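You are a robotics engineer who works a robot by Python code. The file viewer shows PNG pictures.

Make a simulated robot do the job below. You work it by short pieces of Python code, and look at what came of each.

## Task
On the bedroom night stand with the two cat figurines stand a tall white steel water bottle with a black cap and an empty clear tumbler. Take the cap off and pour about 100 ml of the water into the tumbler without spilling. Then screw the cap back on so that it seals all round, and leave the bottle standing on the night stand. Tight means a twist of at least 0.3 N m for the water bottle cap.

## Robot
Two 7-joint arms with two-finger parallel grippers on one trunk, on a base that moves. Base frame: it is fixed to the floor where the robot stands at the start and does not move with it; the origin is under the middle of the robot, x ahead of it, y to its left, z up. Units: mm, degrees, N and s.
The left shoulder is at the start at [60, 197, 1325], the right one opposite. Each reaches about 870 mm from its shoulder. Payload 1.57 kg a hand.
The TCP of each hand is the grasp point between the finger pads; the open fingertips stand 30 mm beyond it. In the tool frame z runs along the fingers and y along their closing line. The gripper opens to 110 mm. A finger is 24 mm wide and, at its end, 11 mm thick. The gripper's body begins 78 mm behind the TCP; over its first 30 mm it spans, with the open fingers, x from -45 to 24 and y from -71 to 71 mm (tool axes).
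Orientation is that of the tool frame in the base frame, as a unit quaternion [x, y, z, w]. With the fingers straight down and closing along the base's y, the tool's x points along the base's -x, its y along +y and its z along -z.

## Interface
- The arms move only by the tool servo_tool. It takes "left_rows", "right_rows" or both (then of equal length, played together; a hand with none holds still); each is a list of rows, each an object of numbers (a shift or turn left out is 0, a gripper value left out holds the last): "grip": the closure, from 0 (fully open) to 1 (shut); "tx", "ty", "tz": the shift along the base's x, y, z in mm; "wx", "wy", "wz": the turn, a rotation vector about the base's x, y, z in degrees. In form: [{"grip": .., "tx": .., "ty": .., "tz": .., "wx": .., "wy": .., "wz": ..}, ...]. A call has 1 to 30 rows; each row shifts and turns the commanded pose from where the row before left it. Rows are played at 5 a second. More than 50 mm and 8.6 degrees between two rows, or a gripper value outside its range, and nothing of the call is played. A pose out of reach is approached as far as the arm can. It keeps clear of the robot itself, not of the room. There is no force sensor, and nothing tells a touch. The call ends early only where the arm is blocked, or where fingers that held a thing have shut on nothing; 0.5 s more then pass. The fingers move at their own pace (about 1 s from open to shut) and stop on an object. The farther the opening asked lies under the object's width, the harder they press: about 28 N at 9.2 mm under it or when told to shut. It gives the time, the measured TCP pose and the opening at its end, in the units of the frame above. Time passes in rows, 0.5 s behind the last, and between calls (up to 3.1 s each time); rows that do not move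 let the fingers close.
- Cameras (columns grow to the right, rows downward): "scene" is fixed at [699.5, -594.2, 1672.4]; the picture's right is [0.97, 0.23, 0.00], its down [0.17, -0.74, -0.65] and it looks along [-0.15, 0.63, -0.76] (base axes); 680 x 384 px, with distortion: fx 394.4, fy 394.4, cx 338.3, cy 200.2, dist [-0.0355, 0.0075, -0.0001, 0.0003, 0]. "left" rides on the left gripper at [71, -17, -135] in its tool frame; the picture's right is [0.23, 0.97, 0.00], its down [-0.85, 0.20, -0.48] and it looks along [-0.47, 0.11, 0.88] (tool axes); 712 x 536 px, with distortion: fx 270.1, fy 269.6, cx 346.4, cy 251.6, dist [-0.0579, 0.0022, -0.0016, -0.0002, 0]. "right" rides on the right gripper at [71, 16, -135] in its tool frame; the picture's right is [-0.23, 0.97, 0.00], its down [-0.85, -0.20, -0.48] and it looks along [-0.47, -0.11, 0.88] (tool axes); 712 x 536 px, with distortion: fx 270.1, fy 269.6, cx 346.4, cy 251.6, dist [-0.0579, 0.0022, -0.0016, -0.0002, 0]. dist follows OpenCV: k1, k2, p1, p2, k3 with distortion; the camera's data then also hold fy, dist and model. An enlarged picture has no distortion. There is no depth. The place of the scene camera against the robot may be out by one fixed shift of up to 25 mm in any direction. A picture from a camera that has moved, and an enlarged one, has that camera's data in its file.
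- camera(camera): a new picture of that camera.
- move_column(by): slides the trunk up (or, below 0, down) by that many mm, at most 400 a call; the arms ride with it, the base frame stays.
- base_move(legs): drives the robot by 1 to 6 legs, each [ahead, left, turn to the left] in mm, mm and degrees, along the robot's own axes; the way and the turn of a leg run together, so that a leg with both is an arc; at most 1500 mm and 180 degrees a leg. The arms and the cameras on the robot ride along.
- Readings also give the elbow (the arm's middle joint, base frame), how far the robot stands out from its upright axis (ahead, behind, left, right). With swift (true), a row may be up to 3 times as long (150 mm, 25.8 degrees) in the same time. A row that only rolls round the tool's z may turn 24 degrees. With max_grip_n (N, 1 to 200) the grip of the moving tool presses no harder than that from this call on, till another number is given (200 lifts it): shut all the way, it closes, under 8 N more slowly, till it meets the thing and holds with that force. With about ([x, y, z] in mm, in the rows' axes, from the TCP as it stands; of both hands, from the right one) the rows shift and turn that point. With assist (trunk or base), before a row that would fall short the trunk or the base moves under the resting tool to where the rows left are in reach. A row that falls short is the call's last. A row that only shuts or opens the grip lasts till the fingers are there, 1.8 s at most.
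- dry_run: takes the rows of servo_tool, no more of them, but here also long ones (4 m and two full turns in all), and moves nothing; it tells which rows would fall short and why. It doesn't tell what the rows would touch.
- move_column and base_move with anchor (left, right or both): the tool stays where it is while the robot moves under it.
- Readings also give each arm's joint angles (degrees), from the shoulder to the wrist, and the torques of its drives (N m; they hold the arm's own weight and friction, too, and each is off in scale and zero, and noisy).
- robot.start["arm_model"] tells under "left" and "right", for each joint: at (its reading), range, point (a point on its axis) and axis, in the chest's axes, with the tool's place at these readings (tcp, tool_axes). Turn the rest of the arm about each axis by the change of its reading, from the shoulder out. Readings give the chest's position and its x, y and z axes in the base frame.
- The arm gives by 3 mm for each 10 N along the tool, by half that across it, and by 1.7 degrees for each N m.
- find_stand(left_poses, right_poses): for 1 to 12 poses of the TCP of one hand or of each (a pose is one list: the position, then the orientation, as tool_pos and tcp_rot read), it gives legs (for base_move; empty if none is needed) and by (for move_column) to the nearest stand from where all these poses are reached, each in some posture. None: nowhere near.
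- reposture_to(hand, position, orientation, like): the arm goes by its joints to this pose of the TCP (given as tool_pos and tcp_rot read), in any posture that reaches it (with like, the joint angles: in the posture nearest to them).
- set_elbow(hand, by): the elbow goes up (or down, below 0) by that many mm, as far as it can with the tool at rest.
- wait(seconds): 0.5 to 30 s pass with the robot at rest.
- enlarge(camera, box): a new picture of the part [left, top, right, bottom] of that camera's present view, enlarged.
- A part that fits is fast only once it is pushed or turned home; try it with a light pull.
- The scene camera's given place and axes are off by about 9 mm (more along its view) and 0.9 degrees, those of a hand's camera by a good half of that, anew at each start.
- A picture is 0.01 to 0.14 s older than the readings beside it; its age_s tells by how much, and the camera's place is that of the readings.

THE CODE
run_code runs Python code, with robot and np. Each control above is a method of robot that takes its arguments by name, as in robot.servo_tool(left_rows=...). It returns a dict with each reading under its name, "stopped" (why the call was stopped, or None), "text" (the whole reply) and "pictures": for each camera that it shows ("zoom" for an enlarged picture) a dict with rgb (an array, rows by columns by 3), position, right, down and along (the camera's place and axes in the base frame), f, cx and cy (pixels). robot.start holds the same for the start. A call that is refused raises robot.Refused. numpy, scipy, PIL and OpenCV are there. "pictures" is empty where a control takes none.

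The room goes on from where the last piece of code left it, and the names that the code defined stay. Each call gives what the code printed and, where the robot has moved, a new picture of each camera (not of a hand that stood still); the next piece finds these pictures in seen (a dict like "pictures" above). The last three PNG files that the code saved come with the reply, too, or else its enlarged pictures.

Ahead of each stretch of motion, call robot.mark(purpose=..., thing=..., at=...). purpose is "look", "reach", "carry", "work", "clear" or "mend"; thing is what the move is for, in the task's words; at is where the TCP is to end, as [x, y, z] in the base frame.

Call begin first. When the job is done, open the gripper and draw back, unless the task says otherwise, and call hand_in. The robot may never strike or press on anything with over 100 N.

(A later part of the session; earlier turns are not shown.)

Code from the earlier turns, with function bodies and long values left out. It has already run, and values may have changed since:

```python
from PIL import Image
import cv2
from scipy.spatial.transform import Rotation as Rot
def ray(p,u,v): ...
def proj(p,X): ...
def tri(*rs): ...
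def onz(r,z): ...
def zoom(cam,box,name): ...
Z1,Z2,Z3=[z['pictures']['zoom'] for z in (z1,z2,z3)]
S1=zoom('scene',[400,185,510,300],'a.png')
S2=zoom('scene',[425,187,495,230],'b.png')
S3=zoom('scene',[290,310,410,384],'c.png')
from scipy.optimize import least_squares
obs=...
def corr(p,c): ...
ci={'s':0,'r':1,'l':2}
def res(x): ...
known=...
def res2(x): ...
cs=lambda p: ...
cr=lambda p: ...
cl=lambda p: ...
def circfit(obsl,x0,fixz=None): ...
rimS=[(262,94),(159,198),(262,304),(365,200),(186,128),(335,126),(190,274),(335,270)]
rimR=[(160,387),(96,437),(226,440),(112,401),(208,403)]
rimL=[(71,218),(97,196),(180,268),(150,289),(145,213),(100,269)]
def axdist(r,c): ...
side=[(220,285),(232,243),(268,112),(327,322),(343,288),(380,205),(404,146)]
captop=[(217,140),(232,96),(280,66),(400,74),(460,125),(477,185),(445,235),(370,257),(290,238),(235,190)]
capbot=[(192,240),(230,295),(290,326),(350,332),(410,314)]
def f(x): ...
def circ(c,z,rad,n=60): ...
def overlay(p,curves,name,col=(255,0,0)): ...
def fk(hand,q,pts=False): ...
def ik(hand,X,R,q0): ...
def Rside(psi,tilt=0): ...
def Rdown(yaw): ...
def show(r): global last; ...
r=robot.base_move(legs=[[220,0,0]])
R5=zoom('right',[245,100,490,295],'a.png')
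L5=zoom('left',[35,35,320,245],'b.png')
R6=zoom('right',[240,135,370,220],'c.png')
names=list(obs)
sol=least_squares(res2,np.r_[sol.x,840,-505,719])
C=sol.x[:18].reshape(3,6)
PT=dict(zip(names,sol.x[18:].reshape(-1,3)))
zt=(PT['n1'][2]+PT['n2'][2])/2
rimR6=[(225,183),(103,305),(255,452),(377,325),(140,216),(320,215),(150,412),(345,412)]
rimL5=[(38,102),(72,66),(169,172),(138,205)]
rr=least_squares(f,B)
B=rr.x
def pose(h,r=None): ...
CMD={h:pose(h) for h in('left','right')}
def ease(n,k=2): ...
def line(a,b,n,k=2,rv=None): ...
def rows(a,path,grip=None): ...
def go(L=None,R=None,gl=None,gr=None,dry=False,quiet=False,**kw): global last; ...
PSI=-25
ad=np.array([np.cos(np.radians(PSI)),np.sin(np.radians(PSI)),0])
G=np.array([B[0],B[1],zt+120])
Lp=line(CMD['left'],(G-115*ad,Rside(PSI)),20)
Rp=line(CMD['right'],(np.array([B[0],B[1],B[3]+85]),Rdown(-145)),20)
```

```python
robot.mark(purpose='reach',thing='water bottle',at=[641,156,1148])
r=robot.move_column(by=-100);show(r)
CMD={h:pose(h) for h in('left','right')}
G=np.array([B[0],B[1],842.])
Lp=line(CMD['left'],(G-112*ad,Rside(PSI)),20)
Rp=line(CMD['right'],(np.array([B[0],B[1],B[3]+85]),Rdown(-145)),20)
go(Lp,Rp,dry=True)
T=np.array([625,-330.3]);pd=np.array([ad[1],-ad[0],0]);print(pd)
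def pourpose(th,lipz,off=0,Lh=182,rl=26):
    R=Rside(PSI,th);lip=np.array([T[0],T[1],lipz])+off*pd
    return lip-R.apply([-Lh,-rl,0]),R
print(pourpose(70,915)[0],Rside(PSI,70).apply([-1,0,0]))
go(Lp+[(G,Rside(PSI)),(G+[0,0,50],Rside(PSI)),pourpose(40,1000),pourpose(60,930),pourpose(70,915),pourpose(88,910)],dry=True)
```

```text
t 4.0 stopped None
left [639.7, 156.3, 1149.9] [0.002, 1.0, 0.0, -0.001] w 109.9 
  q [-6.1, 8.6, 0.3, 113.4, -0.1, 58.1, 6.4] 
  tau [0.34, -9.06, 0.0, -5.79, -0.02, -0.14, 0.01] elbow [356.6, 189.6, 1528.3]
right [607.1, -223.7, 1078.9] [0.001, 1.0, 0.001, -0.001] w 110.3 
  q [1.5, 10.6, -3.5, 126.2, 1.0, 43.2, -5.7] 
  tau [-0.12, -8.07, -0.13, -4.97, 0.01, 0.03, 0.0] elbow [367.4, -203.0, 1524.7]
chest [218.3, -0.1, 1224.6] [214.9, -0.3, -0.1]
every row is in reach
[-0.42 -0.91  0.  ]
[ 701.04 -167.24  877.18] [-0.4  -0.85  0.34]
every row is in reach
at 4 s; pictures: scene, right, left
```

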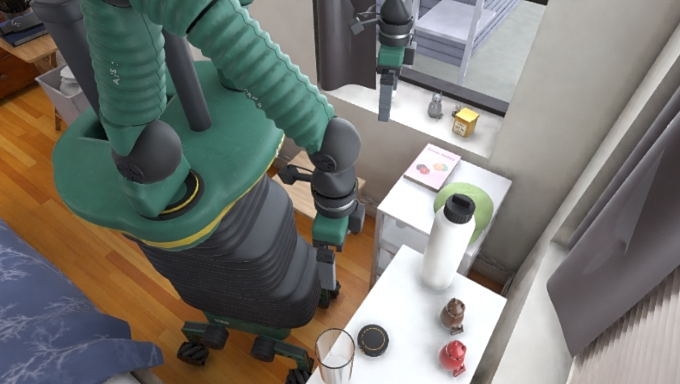

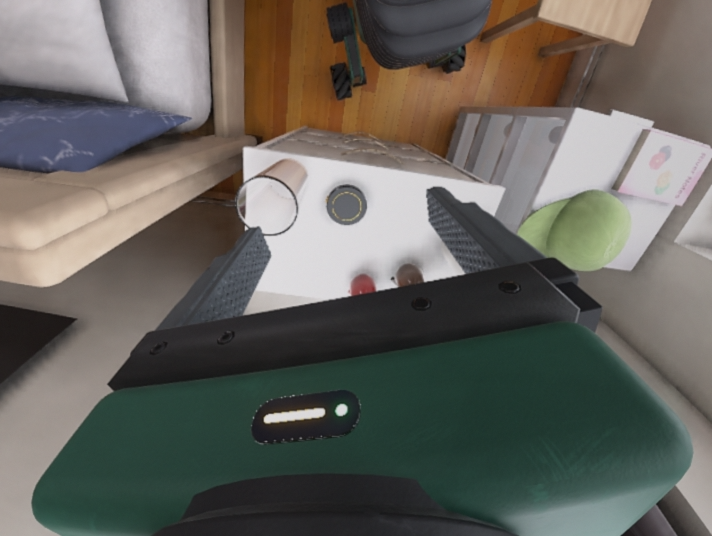

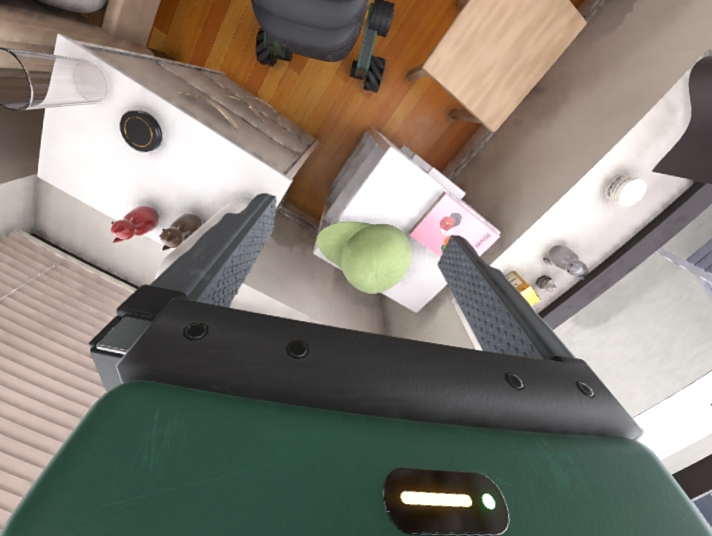

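```python
robot.mark(purpose='reach',thing='water bottle',at=list(map(float,G)))
r=go(Lp,Rp)
```

```text
t 9.3 stopped None
left [725.4, 19.7, 841.1] [0.153, 0.692, -0.152, 0.689] w 109.9 
  q [-7.7, 98.4, 7.5, 100.7, -18.9, -105.8, -13.2] 
  tau [0.55, -14.03, 1.15, 0.45, -0.33, -1.39, -0.02] elbow [574.5, 151.2, 1143.6]
right [827.7, -31.7, 1114.8] [0.953, 0.302, -0.001, -0.002] w 110.3 
  q [-27.5, 52.6, -24.3, 52.3, 19.6, 78.4, 152.9] 
  tau [-0.4, -16.97, -1.92, -6.41, -0.01, 0.12, 0.04] elbow [520.6, -88.9, 1386.2]
chest [219.9, 0.5, 1224.7] [214.9, -0.3, -0.1]
left err [-2.45  2.55 -0.9 ] [0.13 0.22 0.09]
right err [-1.65 -1.51  1.34] [0.18 0.18 0.17]
at 9 s; pictures: scene, right, left
```

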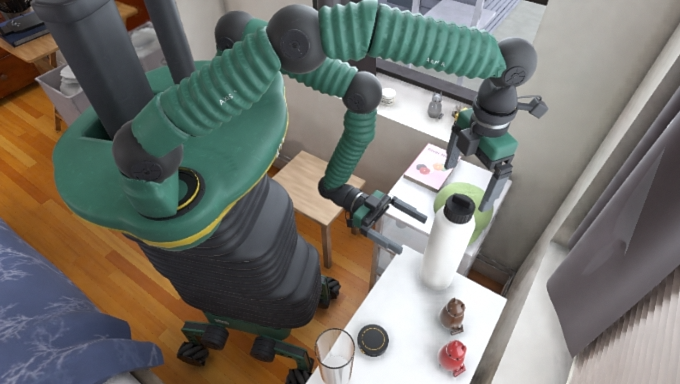

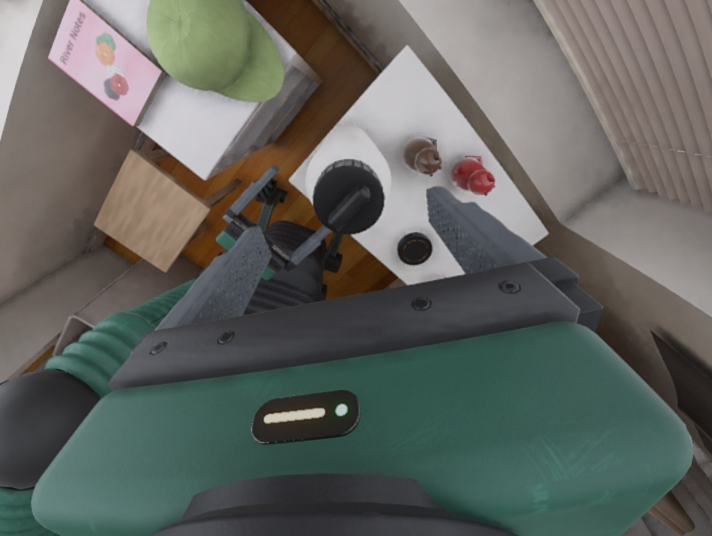

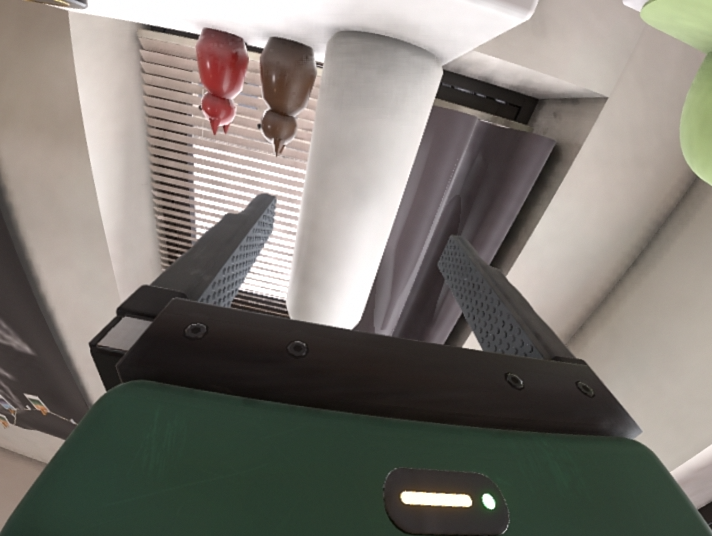

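```python
st2=r
R7=zoom('right',[235,100,465,275],'a.png')
L7=zoom('left',[190,15,520,335],'b.png')
L8=zoom('left',[240,150,480,320],'c.png')
S8=zoom('scene',[340,130,530,270],'s8.png')
FULL2=dict(seen)
Image.fromarray(R7['rgb']).save('a.png');Image.fromarray(L7['rgb']).save('b.png');Image.fromarray(L8['rgb']).save('c.png')
for h,P in(('right',R7),('left',L8)):
    p,R=pose(h)
    print(h,proj(P,p+R.apply([[12,-55,30],[-12,-55,30],[12,55,30],[-12,55,30]])), R.inv().apply(P['position']-p))
```

```text
right [[ 96.9  413.23]
 [134.59 502.98]
 [593.61 302.8 ]
 [602.89 405.44]] [  73.11   16.   -134.22]
left [[ 83.31 142.77]
 [ 73.87 243.97]
 [568.11 250.99]
 [530.75 339.68]] [  69.29  -17.1  -134.99]
at 9 s; pictures: a.png, b.png, c.png
```

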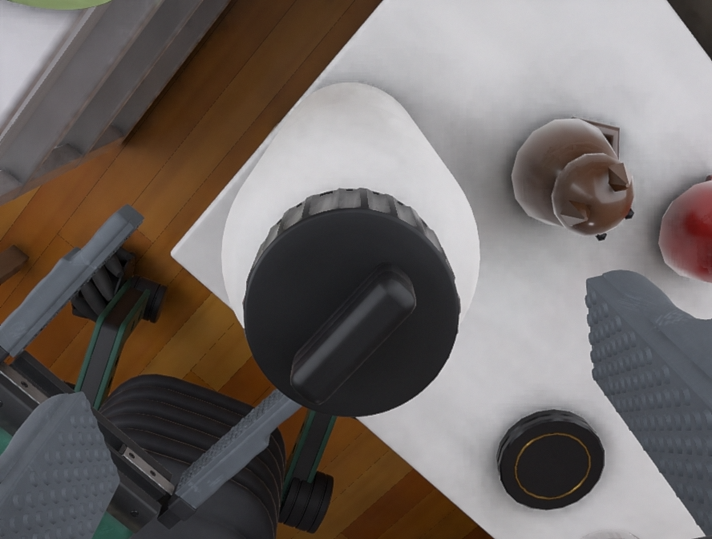

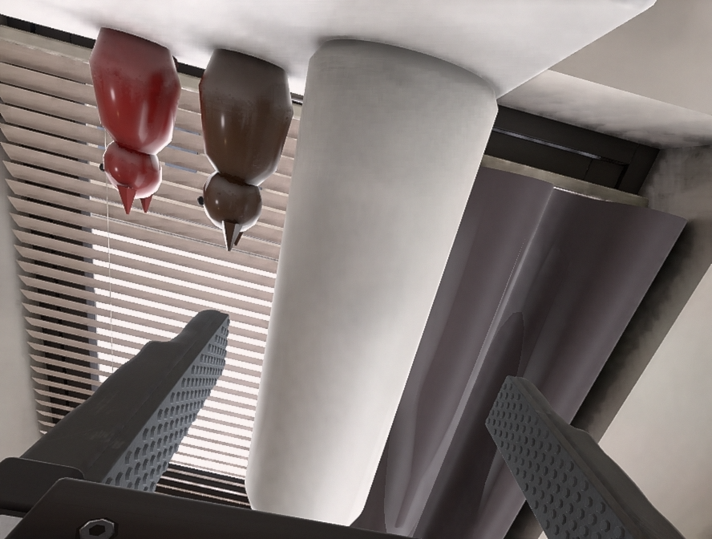

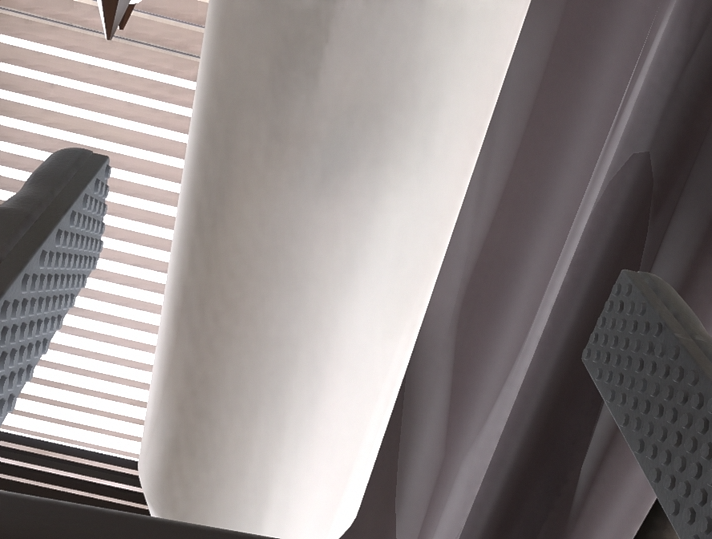

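```python
def corr2(p,c,n=None):
    q=dict(p);A=np.stack([p['right'],p['down'],p['along']],1)
    q['position']=np.array(p['position'])+A@c[:3]
    A=A@Rot.from_rotvec(np.radians(c[3:])).as_matrix()
    if n is not None:
        q['position']=q['position']+n[:3];A=Rot.from_rotvec(np.radians(n[3:])).as_matrix()@A
    q['right'],q['down'],q['along']=A.T
    return q
obs['puck']+=[('r',R7,552,466)]
obs['n2']+=[('r',R7,171,254)]
obs['n3']=[('s',Z1,512,231),('r',FULL2['right'],407,45)]
obs['n4']+=[('r',FULL2['right'],549,235)]
obs['dr']+=[('r',FULL2['right'],206,180)]
obs['red']+=[('r',FULL2['right'],118,84)]
obs['org']+=[('r',FULL2['right'],107,52)]
names=list(obs)
stations={}
def key(p):return tuple(np.round(p['position'],0))
for P in(Z2,Z3,R5,L5,R7,L7):stations[key(P)]=len(stations)
tips={'r':(R7,'right',[(86,395),(119,485),(587,281),(593,378)]),'l':(L8,'left',[(108,157),(100,258),(622,269),(582,359)])}
capR7=[(244,310),(262,252),(310,215),(355,208),(410,224),(447,262),(459,312),(440,370),(400,405),(348,416),(262,370)]
capbR7=[(352,188),(312,197),(393,197)]
sideL7=[(306,80),(283,230),(262,370),(249,465),(492,125),(453,245),(412,365),(375,475)]
def cam(x,c,p):
    Cc=x[:18].reshape(3,6);N=x[18:54].reshape(6,6)
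    return corr2(p,Cc[ci[c]],N[stations[key(p)]] if key(p) in stations else None)
def res3(x):
    Cc=x[:18].reshape(3,6);N=x[18:54].reshape(6,6);b=x[54:60];t=x[60:66];X=x[66:].reshape(-1,3);r=[]
    for i,n in enumerate(names):
        for c,p,u,v in obs[n]:r+=list((proj(cam(x,c,p),X[i])[0]-[u,v])/1.2)
    r+=list(Cc[0]/[10,10,10,.55,.55,.55])+list(Cc[1]/[3,3,5,.35,.35,.35])+list(Cc[2]/[3,3,5,.35,.35,.35])+list((N/[1,1,1,.15,.15,.15]).ravel())
    g=lambda n:X[names.index(n)]
    r+=[(g('stA')[2]-g(k)[2]) for k in('stB','stC','stD')]+[(g('n1')[2]-g(k)[2]) for k in('n2','n3','n4')]+[(g('b1')[2]-g(k)[2]) for k in('b2','b3','b4','red','org')]
    z0=np.mean([g(k)[2] for k in('n1','n2','n3','n4')])+1
    for P,Xk,u,v in known:r+=list((proj(cam(x,'s',P),Xk)[0]-[u,v])/3)
    for c,(P,h,uv) in tips.items():
        p,R=pose(h,st2)
        r+=list(((proj(cam(x,c,P),p+R.apply([[11.5,-55,30],[-11.5,-55,30],[11.5,55,30],[-11.5,55,30]]))-uv)/6).ravel())
    cf=lambda c,P,pts,ctr,z,rad,sg:[(np.linalg.norm(onz(ray(cam(x,c,P),*p),z)[:2]-ctr[:2])-rad)/sg for p in pts]
    r+=[(axdist(ray(cam(x,'s',S1),*p),b[:2])-b[2])/.8 for p in side]+[(axdist(ray(cam(x,'l',L7),*p),b[:2])-b[2])/.8 for p in sideL7]
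    r+=cf('s',S2,captop,b,b[3],b[5]-.5,.7)+cf('s',S2,capbot,b,b[4],b[5],.7)+cf('r',R7,capR7,b,b[3],b[5]-.5,.7)+cf('r',R7,capbR7,b,b[4],b[5],.7)
    for c,P,pts in[('s',S3,rimS),('r',Z2,rimR),('l',Z3,rimL),('r',R6,rimR6),('l',L5,rimL5)]:r+=cf(c,P,pts,t,t[2],t[3],1)
    for c,P,pts in[('r',Z2,[(177,284),(138,318),(177,356),(217,320)]),('l',Z3,[(221,185),(243,164),(288,207),(265,229)]),('r',R6,[(235,215),(262,280),(325,311)]),('l',L5,[(232,143),(258,117),(306,175),(283,200)]),('s',S3,[(265,237),(220,256),(315,256)])]:r+=cf(c,P,pts,t,t[4],t[5],1)
    return np.array(r)
x0=np.r_[np.zeros(54),B,625,-330,887,40,737,32,np.array([PT.get(n,[1017,-54,720]) for n in names]).ravel()]
sol3=least_squares(res3,x0,loss='soft_l1',f_scale=2,max_nfev=30)
x=sol3.x;CC=x[:18].reshape(3,6);print(sol3.cost,len(sol3.fun));print(CC);print(x[18:54].reshape(6,6));print('bottle',x[54:60],'tumbler',x[60:66])
PT=dict(zip(names,x[66:].reshape(-1,3)))
for n in('puck','n1','n2','n3','n4'):print(n,PT[n])
print(np.abs(sol3.fun).max())
```

```text
49.957808309802914 288
[[ 2.48  4.51  0.92 -0.26 -0.39  0.53]
 [ 1.47  3.76  0.17  0.2  -0.   -0.12]
 [-6.9  -4.81  9.84 -0.53 -0.46 -0.04]]
[[-0.34 -0.24  0.35 -0.05 -0.01 -0.  ]
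 [ 0.25 -0.24 -0.12 -0.04 -0.09  0.  ]
 [-0.24  0.05 -0.25  0.07  0.09 -0.01]
 [ 0.31  0.01 -0.2   0.04 -0.05  0.05]
 [-0.62 -0.81  0.06 -0.01  0.05  0.03]
 [-0.02 -0.34 -0.71  0.09  0.   -0.05]]
bottle [ 828.24  -34.13   43.81 1032.89 1003.99   30.34] tumbler [ 625.67 -331.58  888.42   39.73  739.35   32.3 ]
puck [ 695.02 -242.93  746.91]
n1 [ 555.74 -393.58  726.31]
n2 [731.5   51.67 725.83]
n3 [1014.45  -59.94  726.32]
n4 [ 838.44 -506.5   726.62]
2.5698307052434664
at 9 s; pictures: none, as the robot has not moved
```

```python
B=x[54:60].copy();TB=x[60:66].copy();T=TB[:2];zt=727.
cs=lambda p:corr2(p,CC[0]);cr=lambda p:corr2(p,CC[1]);cl=lambda p:corr2(p,CC[2])
CMD['left']=(CMD['left'][0]+[-2,2,-.8],CMD['left'][1]);CMD['right']=(CMD['right'][0]+[-1.8,-1.8,1],CMD['right'][1])
G=np.array([B[0],B[1],845.])
Lp=line(CMD['left'],(G,Rside(PSI)),7)
robot.mark(purpose='reach',thing='water bottle',at=list(map(float,G)))
r=go(Lp+[Lp[-1]],gl=[0]*7+[1])
```

```text
t 12.2 stopped None
left [831.6, -37.0, 844.6] [0.154, 0.691, -0.154, 0.689] w 86.1 
  q [-10.7, 97.5, 11.4, 80.6, -15.5, -85.2, -10.4] 
  tau [1.54, -16.45, 1.18, -2.6, 0.12, -1.76, -0.04] elbow [575.9, 131.4, 1151.8]
right [827.6, -31.9, 1115.0] [0.953, 0.302, -0.001, -0.002] w 110.3 
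  q [-27.6, 52.4, -24.3, 52.5, 19.6, 78.4, 153.0] 
  tau [-0.67, -17.31, -2.21, -6.01, -0.01, 0.09, 0.04] elbow [520.7, -85.7, 1390.5]
chest [220.9, 0.3, 1224.3] [214.9, -0.3, -0.1]
left err [ 3.36 -2.87 -0.4 ] [ 0.04  0.16 -0.16]
right err [0.05 0.09 0.54] [0.18 0.18 0.17]
at 12 s; pictures: scene, left
```

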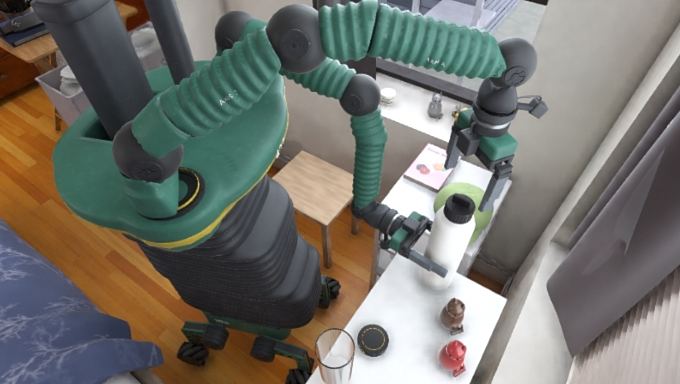

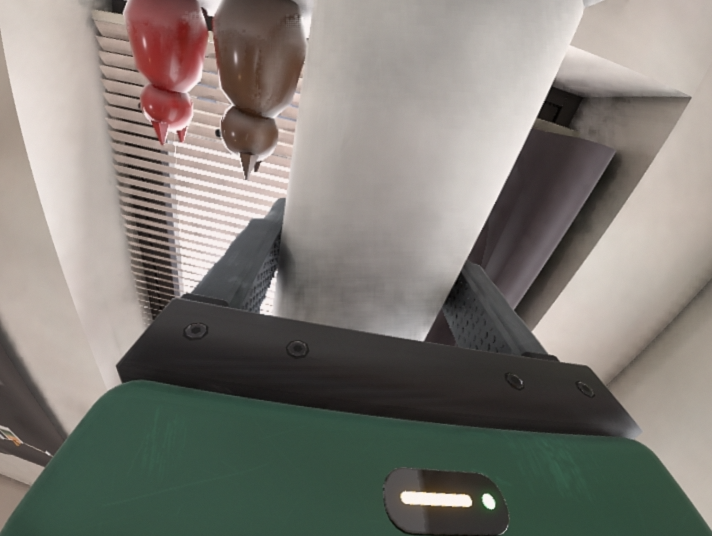

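```python
R8=zoom('right',[235,100,465,275],'a.png')
S9=zoom('scene',[425,187,495,230],'b.png')
S10=zoom('scene',[400,185,510,300],'c.png')
overlay(cr(R8),[circ(B,B[3],B[5]),circ(B,B[4],B[5])],'a.png')
overlay(cs(S9),[circ(B,B[3],B[5]),circ(B,B[4],B[5])],'b.png')
def shift(P,Q,box,m=25):
    l,t,rr,b=box
    a=cv2.cvtColor(P['rgb'],cv2.COLOR_RGB2GRAY)[t:b,l:rr];q=cv2.cvtColor(Q['rgb'],cv2.COLOR_RGB2GRAY)
    mm=cv2.matchTemplate(q,a,cv2.TM_CCOEFF_NORMED);_,v,_,loc=cv2.minMaxLoc(mm);return loc[0]-l,loc[1]-t,round(v,3)
print(shift(R7,R8,(240,180,465,370)),shift(R7,R8,(490,400,610,515)),shift(S2,S9,(185,50,480,335)),shift(S1,S10,(210,310,330,360)),R8['f'],S9['f'])
LG=seen['left']
```

```text
(-1, -1, 0.997) (0, 0, 0.997) (0, -1, 0.994) (0, 0, 0.964) 809.0 3512.5
at 12 s; pictures: c.png, a.png, b.png
```

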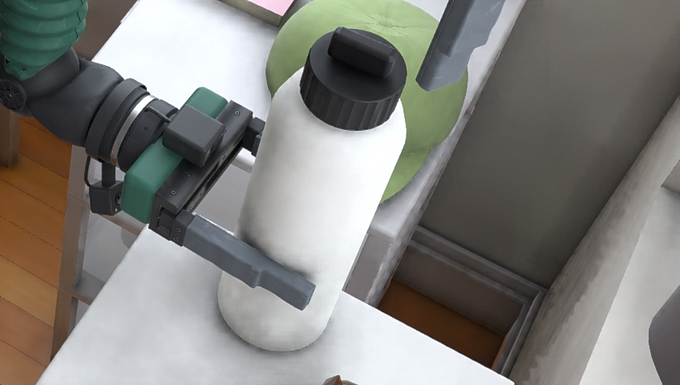

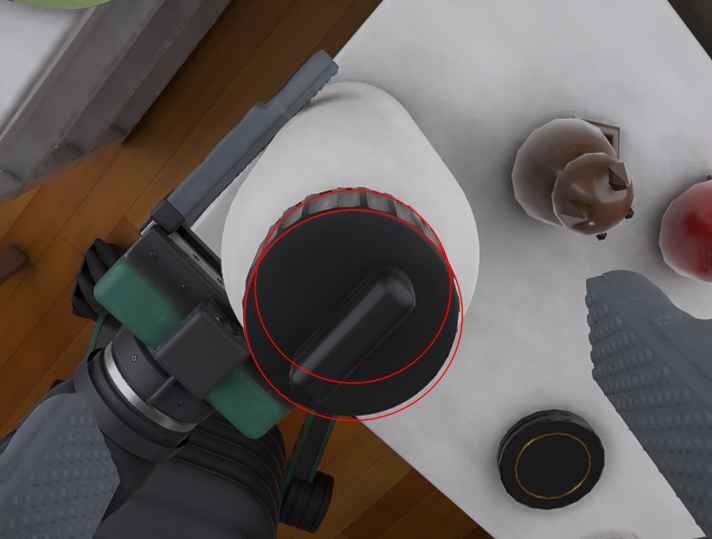

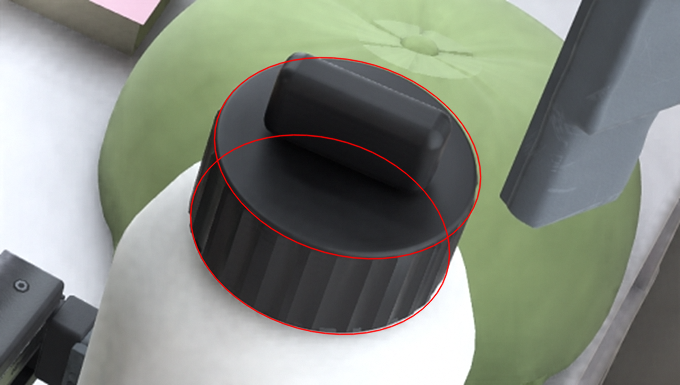

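```python
CP=np.array([B[0]+.5,B[1]+.6,1037.5])
robot.mark(purpose='reach',thing='water bottle cap',at=list(map(float,CP)))
Rp=line(CMD['right'],(CP,Rdown(-157)),6)
r=go(R=Rp,gr=[.05,.1,.15,.2,.25,.25])
R9=zoom('right',[235,130,465,320],'a.png')
S11=zoom('scene',[425,182,495,235],'b.png')
overlay(cr(R9),[circ(B,B[3],B[5]),circ(B,B[4],B[5])],'a.png')
```

```text
t 14.5 stopped None
left [831.6, -36.9, 844.6] [0.153, 0.692, -0.153, 0.689] w 86.1 
  q [-10.7, 97.4, 11.4, 80.7, -15.5, -85.2, -10.4] 
  tau [1.16, -15.81, 1.62, -2.92, 0.11, -1.64, -0.03] elbow [575.9, 131.4, 1151.8]
right [828.0, -33.5, 1037.4] [0.98, 0.199, -0.001, -0.002] w 82.7 
  q [-28.8, 57.1, -25.2, 58.9, 22.8, 68.2, 162.5] 
  tau [-0.78, -17.98, -2.57, -5.36, -0.07, 0.03, 0.07] elbow [527.9, -74.8, 1365.4]
chest [221.0, 0.2, 1224.3] [214.9, -0.3, -0.1]
left err [ 3.36 -2.77 -0.4 ] [0.05 0.24 0.01]
right err [-0.74  0.03 -0.1 ] [ 0.2   0.16 -0.04]
at 15 s; pictures: scene, right, left, b.png, a.png
```

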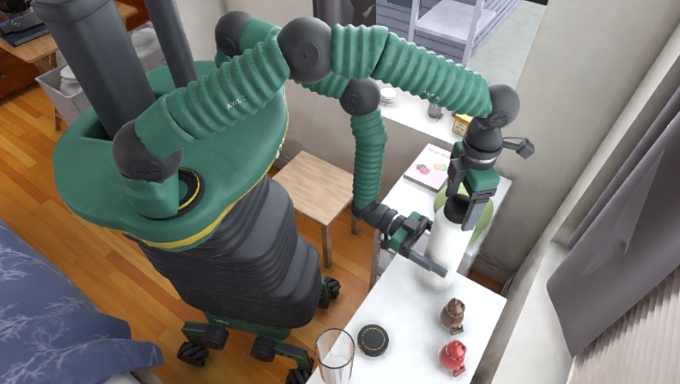

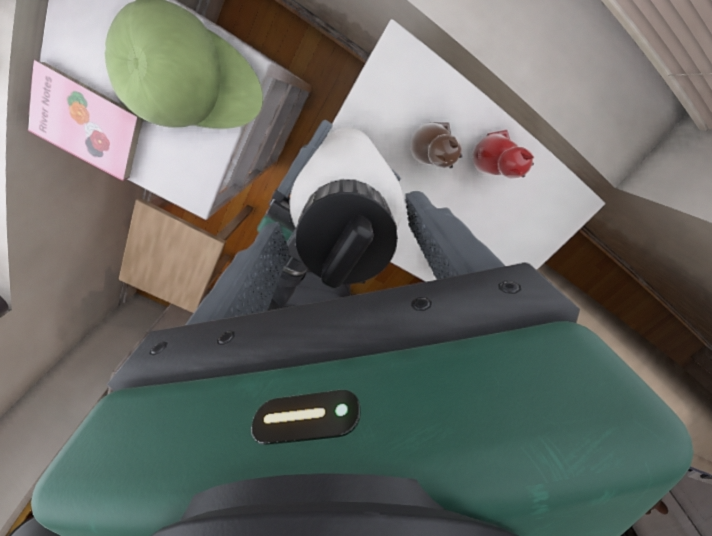

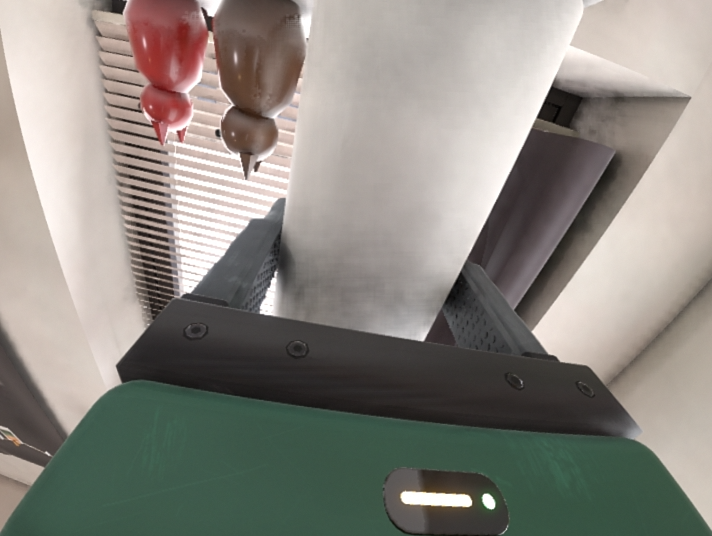

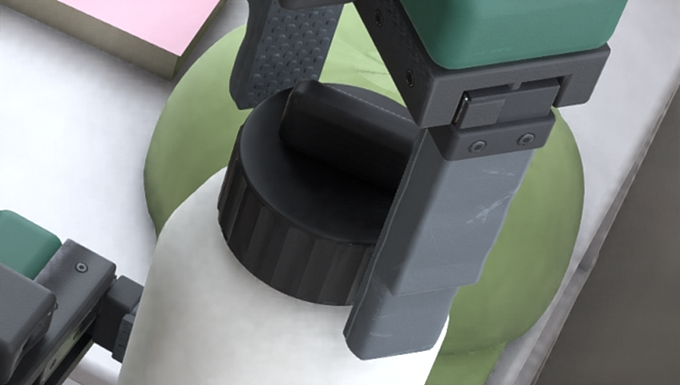

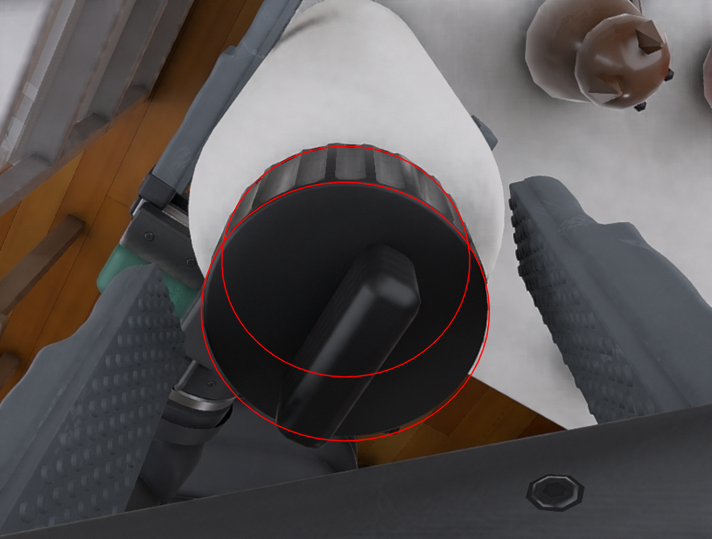

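```python
robot.mark(purpose='work',thing='water bottle cap',at=list(map(float,CP+[0,0,3])))
Rp=line(CMD['right'],(CP+[0,0,3],None),22,k=3,rv=[0,0,327])
r=go(R=[CMD['right']]+Rp,gr=1)
R10=zoom('right',[235,130,465,320],'a.png')
S12=zoom('scene',[425,182,495,235],'b.png')
```

```text
t 19.9 stopped None
left [832.1, -36.5, 845.2] [0.151, 0.689, -0.155, 0.692] w 86.1 
  q [-10.7, 97.7, 11.4, 80.4, -15.5, -85.6, -10.3] 
  tau [-1.36, -14.09, 2.08, -2.09, -0.99, -0.66, -0.07] elbow [572.8, 131.1, 1148.2]
right [828.0, -33.8, 1041.4] [0.996, -0.086, 0.003, -0.002] w 58.4 
  q [0.0, 58.8, 35.6, 59.2, -32.0, 70.1, -138.2] 
  tau [-1.92, -17.59, 5.25, -5.37, 0.6, -0.17, 0.04] elbow [557.2, -176.5, 1363.6]
chest [220.8, 0.3, 1224.4] [214.9, -0.3, -0.1]
left err [ 3.86 -2.37  0.2 ] [-0.37 -0.17  0.01]
right err [-0.74 -0.27  0.9 ] [ 0.2  -0.36  0.13]
at 20 s; pictures: scene, right, left, a.png, b.png
```

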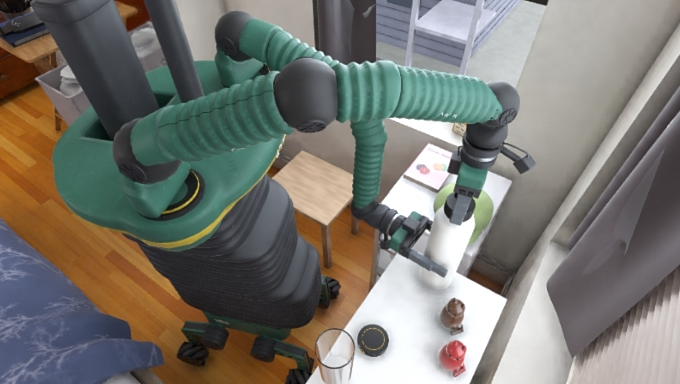

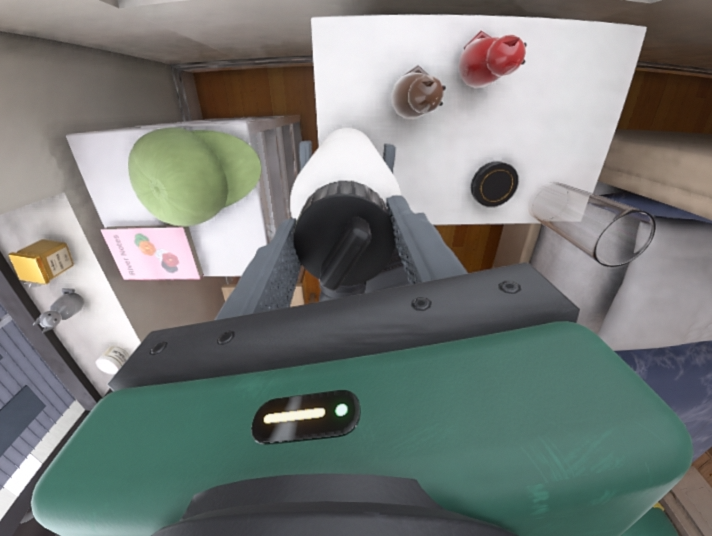

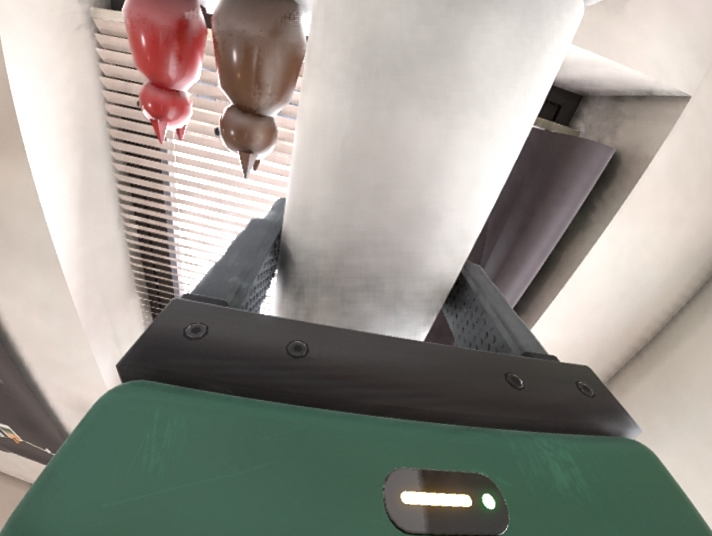

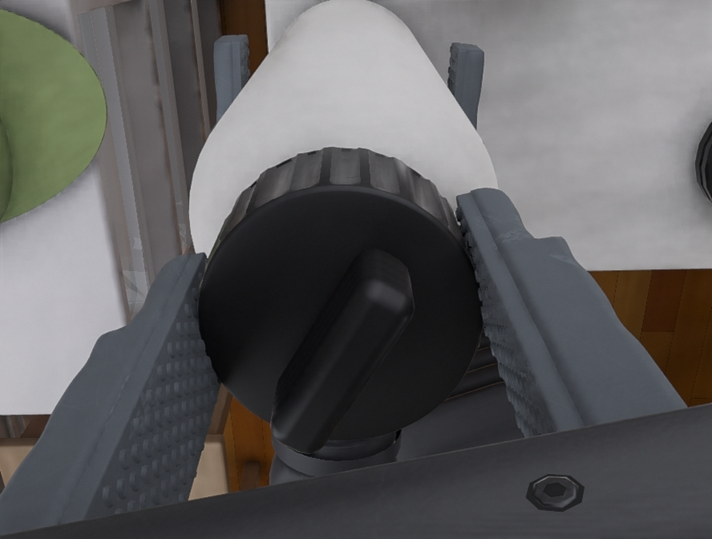

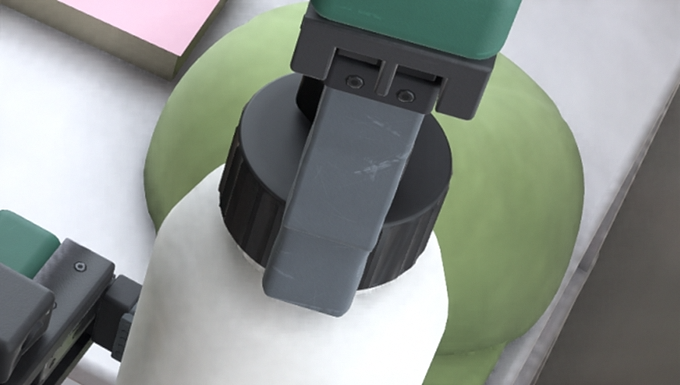

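```python
Rp=line(CMD['right'],(CP+[0,0,4],None),3,k=1,rv=[0,0,27])
Rp+=line(Rp[-1],(CP+[0,0,9],Rp[-1][1]),2,k=0)
r=go(R=Rp)
R11=zoom('right',[235,130,465,320],'a.png')
S13=zoom('scene',[425,182,495,235],'b.png')
S14=zoom('scene',[400,185,510,300],'c.png')
print(shift(R10,R11,(200,140,480,450)),shift(S10,S14,(160,210,330,360)))
```

```text
t 22.4 stopped None
left [832.2, -36.7, 845.1] [0.152, 0.69, -0.154, 0.69] w 86.1 
  q [-10.7, 97.7, 11.4, 80.3, -15.5, -85.4, -10.3] 
  tau [-1.07, -14.24, 2.01, -1.62, -0.76, -0.69, -0.06] elbow [572.8, 131.1, 1148.2]
right [828.9, -34.0, 1049.4] [0.989, 0.147, 0.0, -0.001] w 58.3 
  q [1.5, 60.0, 39.9, 57.9, -35.6, 72.6, -163.9] 
  tau [-1.82, -15.86, 4.28, -4.3, 0.41, -0.27, 0.04] elbow [561.4, -182.7, 1357.4]
chest [220.0, 0.2, 1224.4] [214.9, -0.3, -0.1]
left err [ 3.96 -2.57  0.1 ] [-0.16  0.04 -0.  ]
right err [ 0.16 -0.47  2.9 ] [ 0.11  0.02 -0.09]
(0, -9, 0.946) (0, -1, 0.995)
at 22 s; pictures: scene, right, left, a.png, b.png, c.png
```

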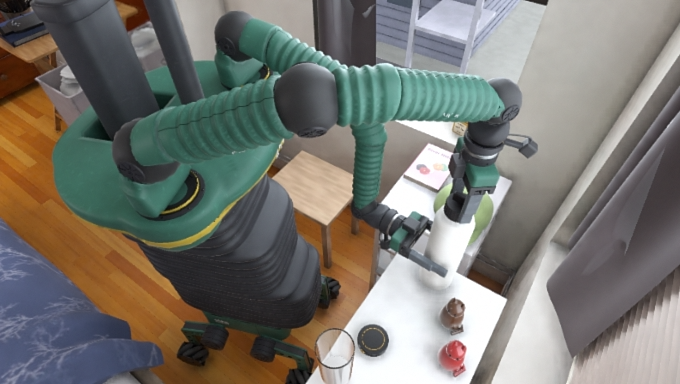

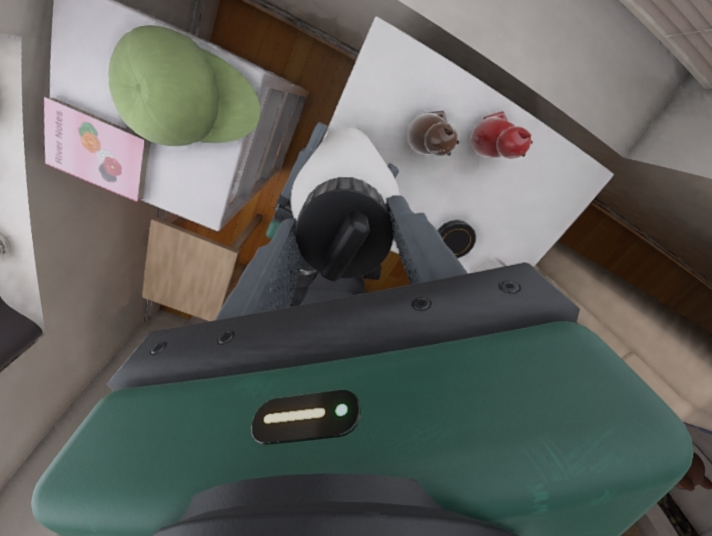

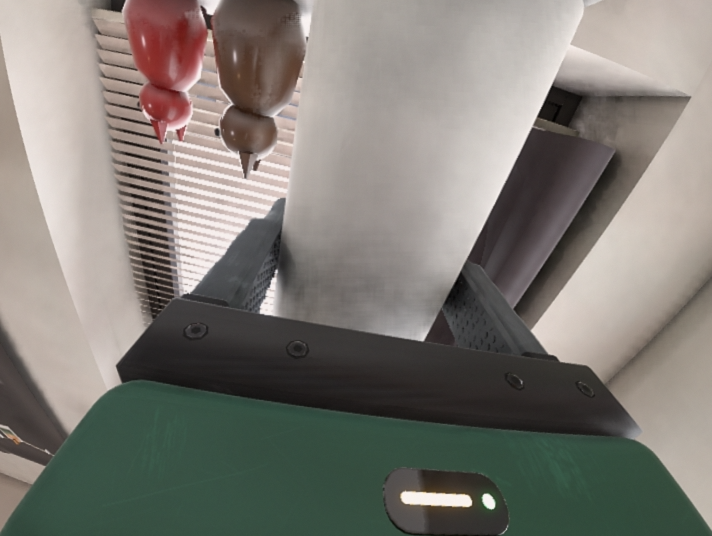

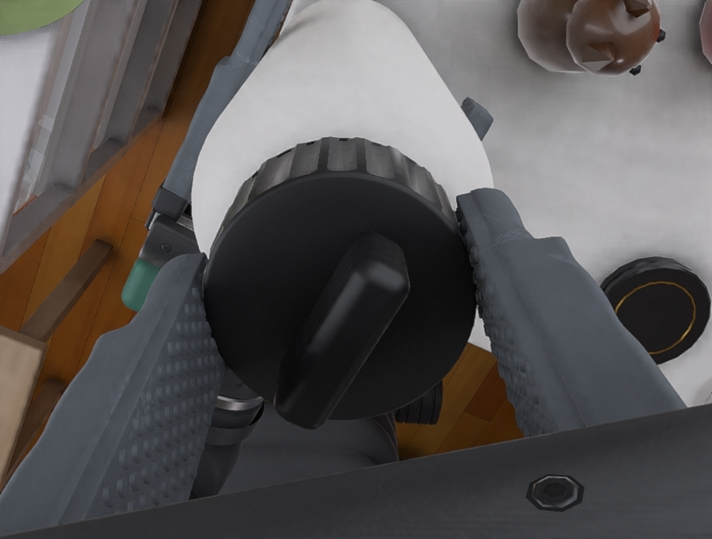

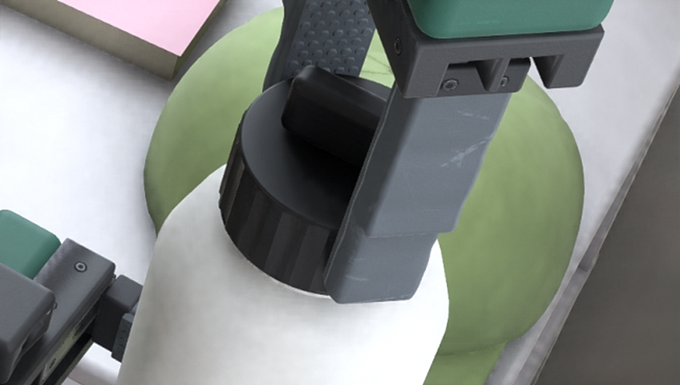

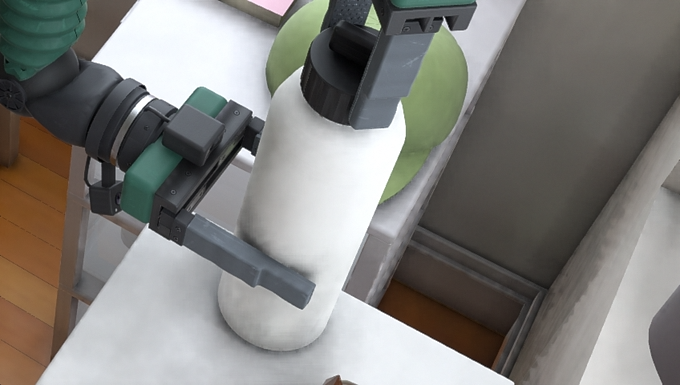

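```python
robot.mark(purpose='work',thing='water bottle cap',at=list(map(float,CP+[0,0,4])))
Rp=line(CMD['right'],(CP+[0,0,3.5],None),16,k=1,rv=[0,0,-345])
r=go(R=[CMD['right']]+Rp,gr=.28)
R12=zoom('right',[235,130,465,320],'a.png')
S15=zoom('scene',[425,182,495,235],'b.png')
print(shift(R9,R12,(200,140,480,250)),shift(S11,S15,(210,120,300,290)),shift(S13,S15,(210,120,280,290)))
```

```text
t 26.6 stopped None
left [832.3, -37.0, 845.0] [0.153, 0.69, -0.153, 0.69] w 86.1 
  q [-10.8, 97.7, 11.4, 80.3, -15.4, -85.4, -10.4] 
  tau [0.43, -14.77, 1.39, -1.11, -0.03, -0.83, -0.01] elbow [572.8, 131.1, 1148.2]
right [828.6, -33.2, 1041.0] [0.962, 0.273, -0.001, -0.002] w 79.3 
  q [-28.2, 56.9, -24.0, 58.4, 21.8, 68.6, 154.6] 
  tau [-0.09, -17.23, -2.08, -5.98, -0.1, 0.11, -0.01] elbow [531.2, -78.8, 1367.3]
chest [220.4, 0.7, 1224.4] [214.8, -0.3, -0.1]
left err [ 4.06 -2.87  0.  ] [-0. -0. -0.]
right err [-0.14  0.33  0.  ] [ 0.19  0.17 -0.31]
(3, 2, 0.983) (2, -7, 0.974) (0, 2, 0.968)
at 27 s; pictures: scene, right, left, a.png, b.png
```

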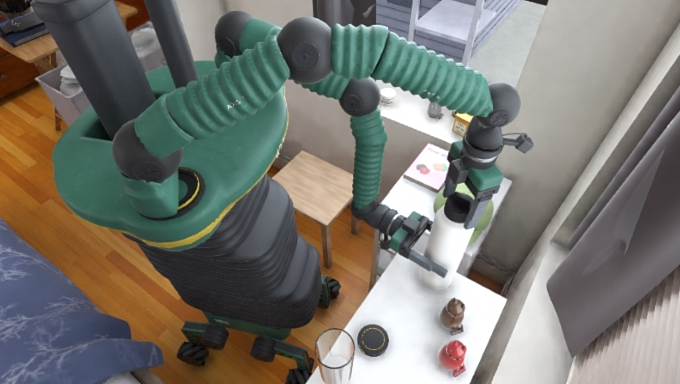

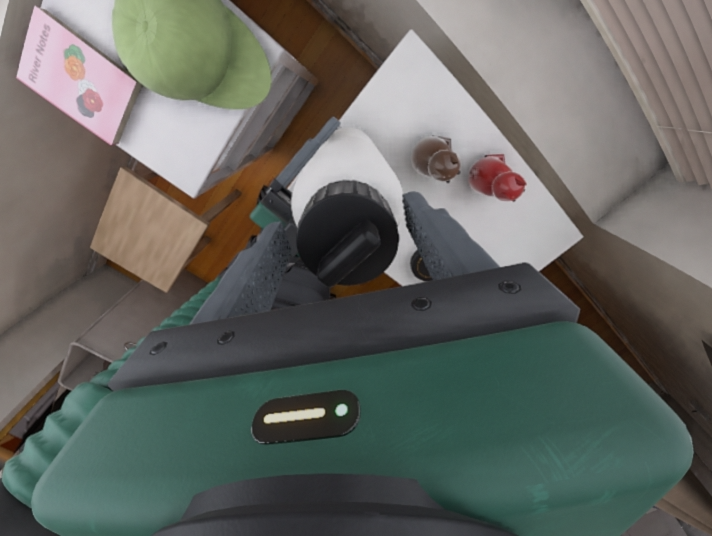

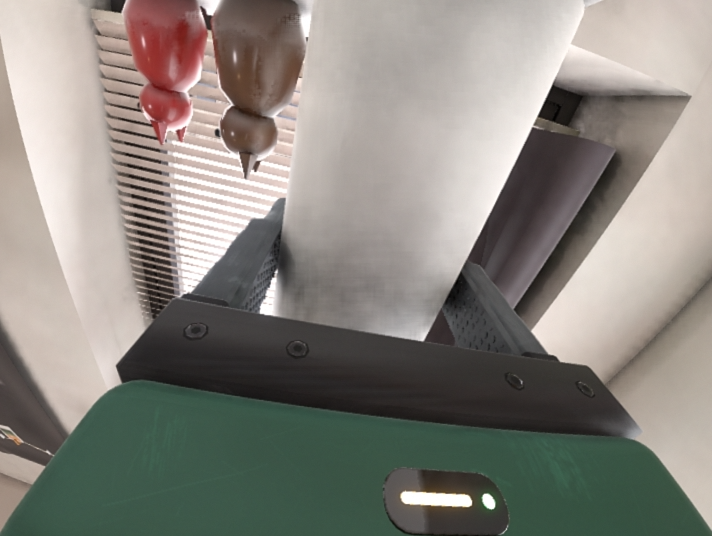

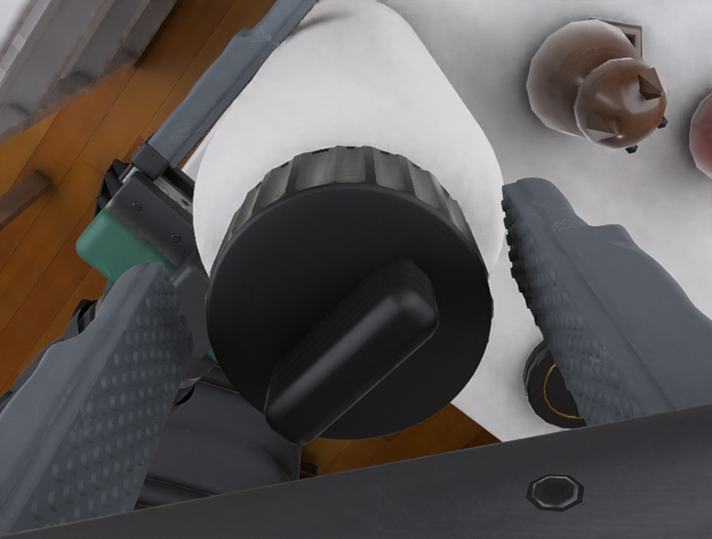

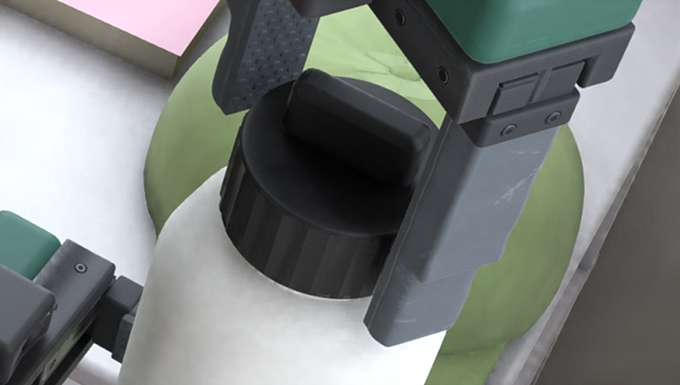

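```python
robot.mark(purpose='work',thing='water bottle cap',at=list(map(float,CP+[0,0,9])))
Rp=line(CMD['right'],(CP+[0,0,7],None),17,k=2,rv=[0,0,320])
Rp+=[(CP+[0,0,9.5],Rp[-1][1])]
r=go(R=[CMD['right']]+Rp,gr=1)
R13=zoom('right',[235,130,465,320],'a.png')
S16=zoom('scene',[425,182,495,235],'b.png')
print(shift(R12,R13,(230,140,460,450)),shift(S15,S16,(215,120,280,270)))
```

```text
t 31.5 stopped None
left [827.7, -35.5, 846.0] [0.154, 0.688, -0.155, 0.692] w 86.1 
  q [-10.8, 97.8, 11.3, 80.5, -15.6, -85.8, -10.5] 
  tau [0.64, -16.64, 1.58, -3.78, 0.18, -0.91, 0.04] elbow [573.0, 129.5, 1147.8]
right [829.2, -33.9, 1046.8] [0.998, -0.069, 0.003, 0.001] w 56.8 
  q [-0.1, 58.4, 35.5, 59.0, -31.8, 70.7, -140.4] 
  tau [-1.27, -16.34, 4.49, -4.06, 0.7, 0.91, 0.01] elbow [555.9, -175.8, 1365.6]
chest [219.1, 0.3, 1224.2] [214.9, -0.3, -0.1]
left err [-0.54 -1.37  1.  ] [-0.15 -0.3  -0.24]
right err [ 0.46 -0.37 -0.2 ] [-0.14 -0.33  0.09]
(6, 71, 0.842) (-57, -30, 0.765)
at 32 s; pictures: scene, right, left, a.png, b.png
```

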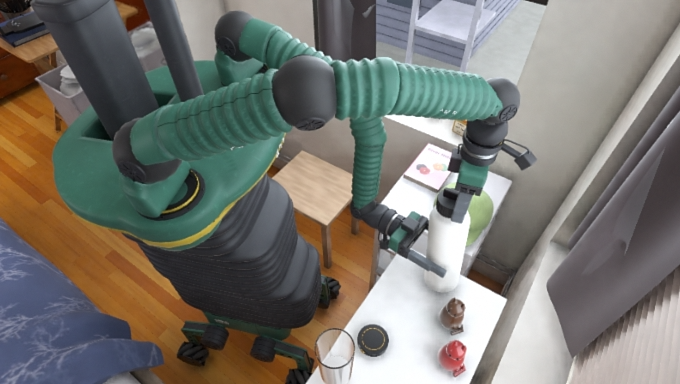

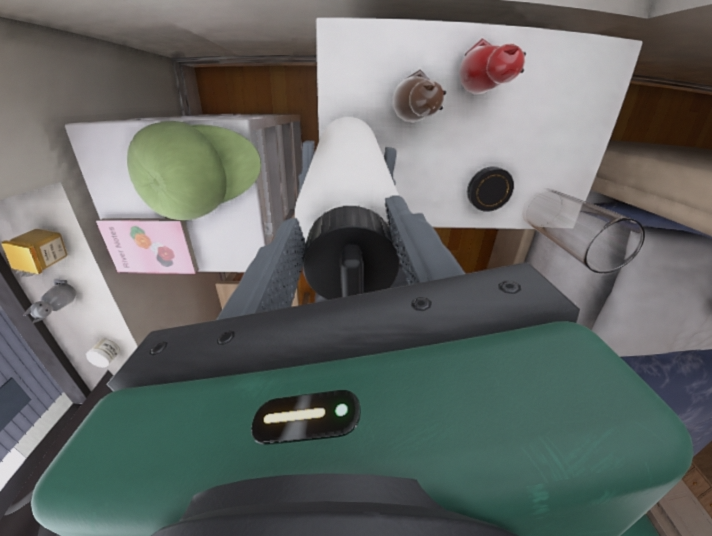

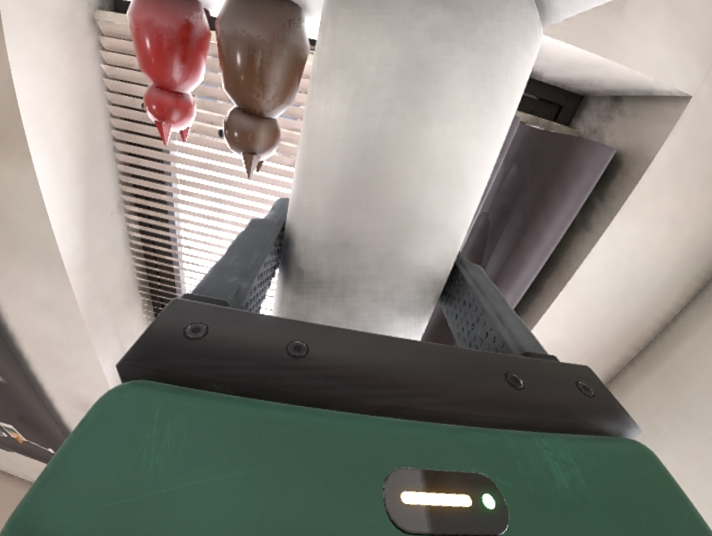

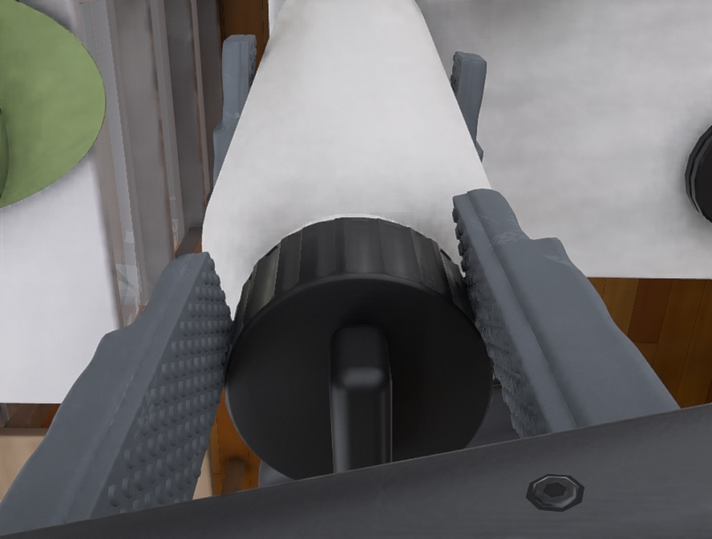

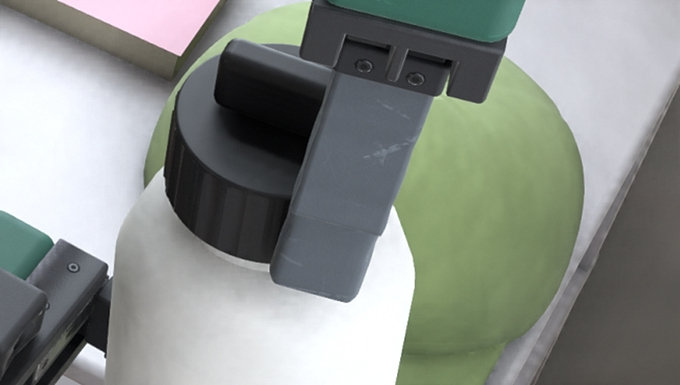

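```python
S17=zoom('scene',[400,185,510,300],'a.png')
R14=zoom('right',[270,105,430,300],'b.png')
S18=zoom('scene',[395,245,495,302],'c.png')
LG2=seen['left'];RG2=seen['right']
```

```text
at 32 s; pictures: a.png, b.png, c.png
```

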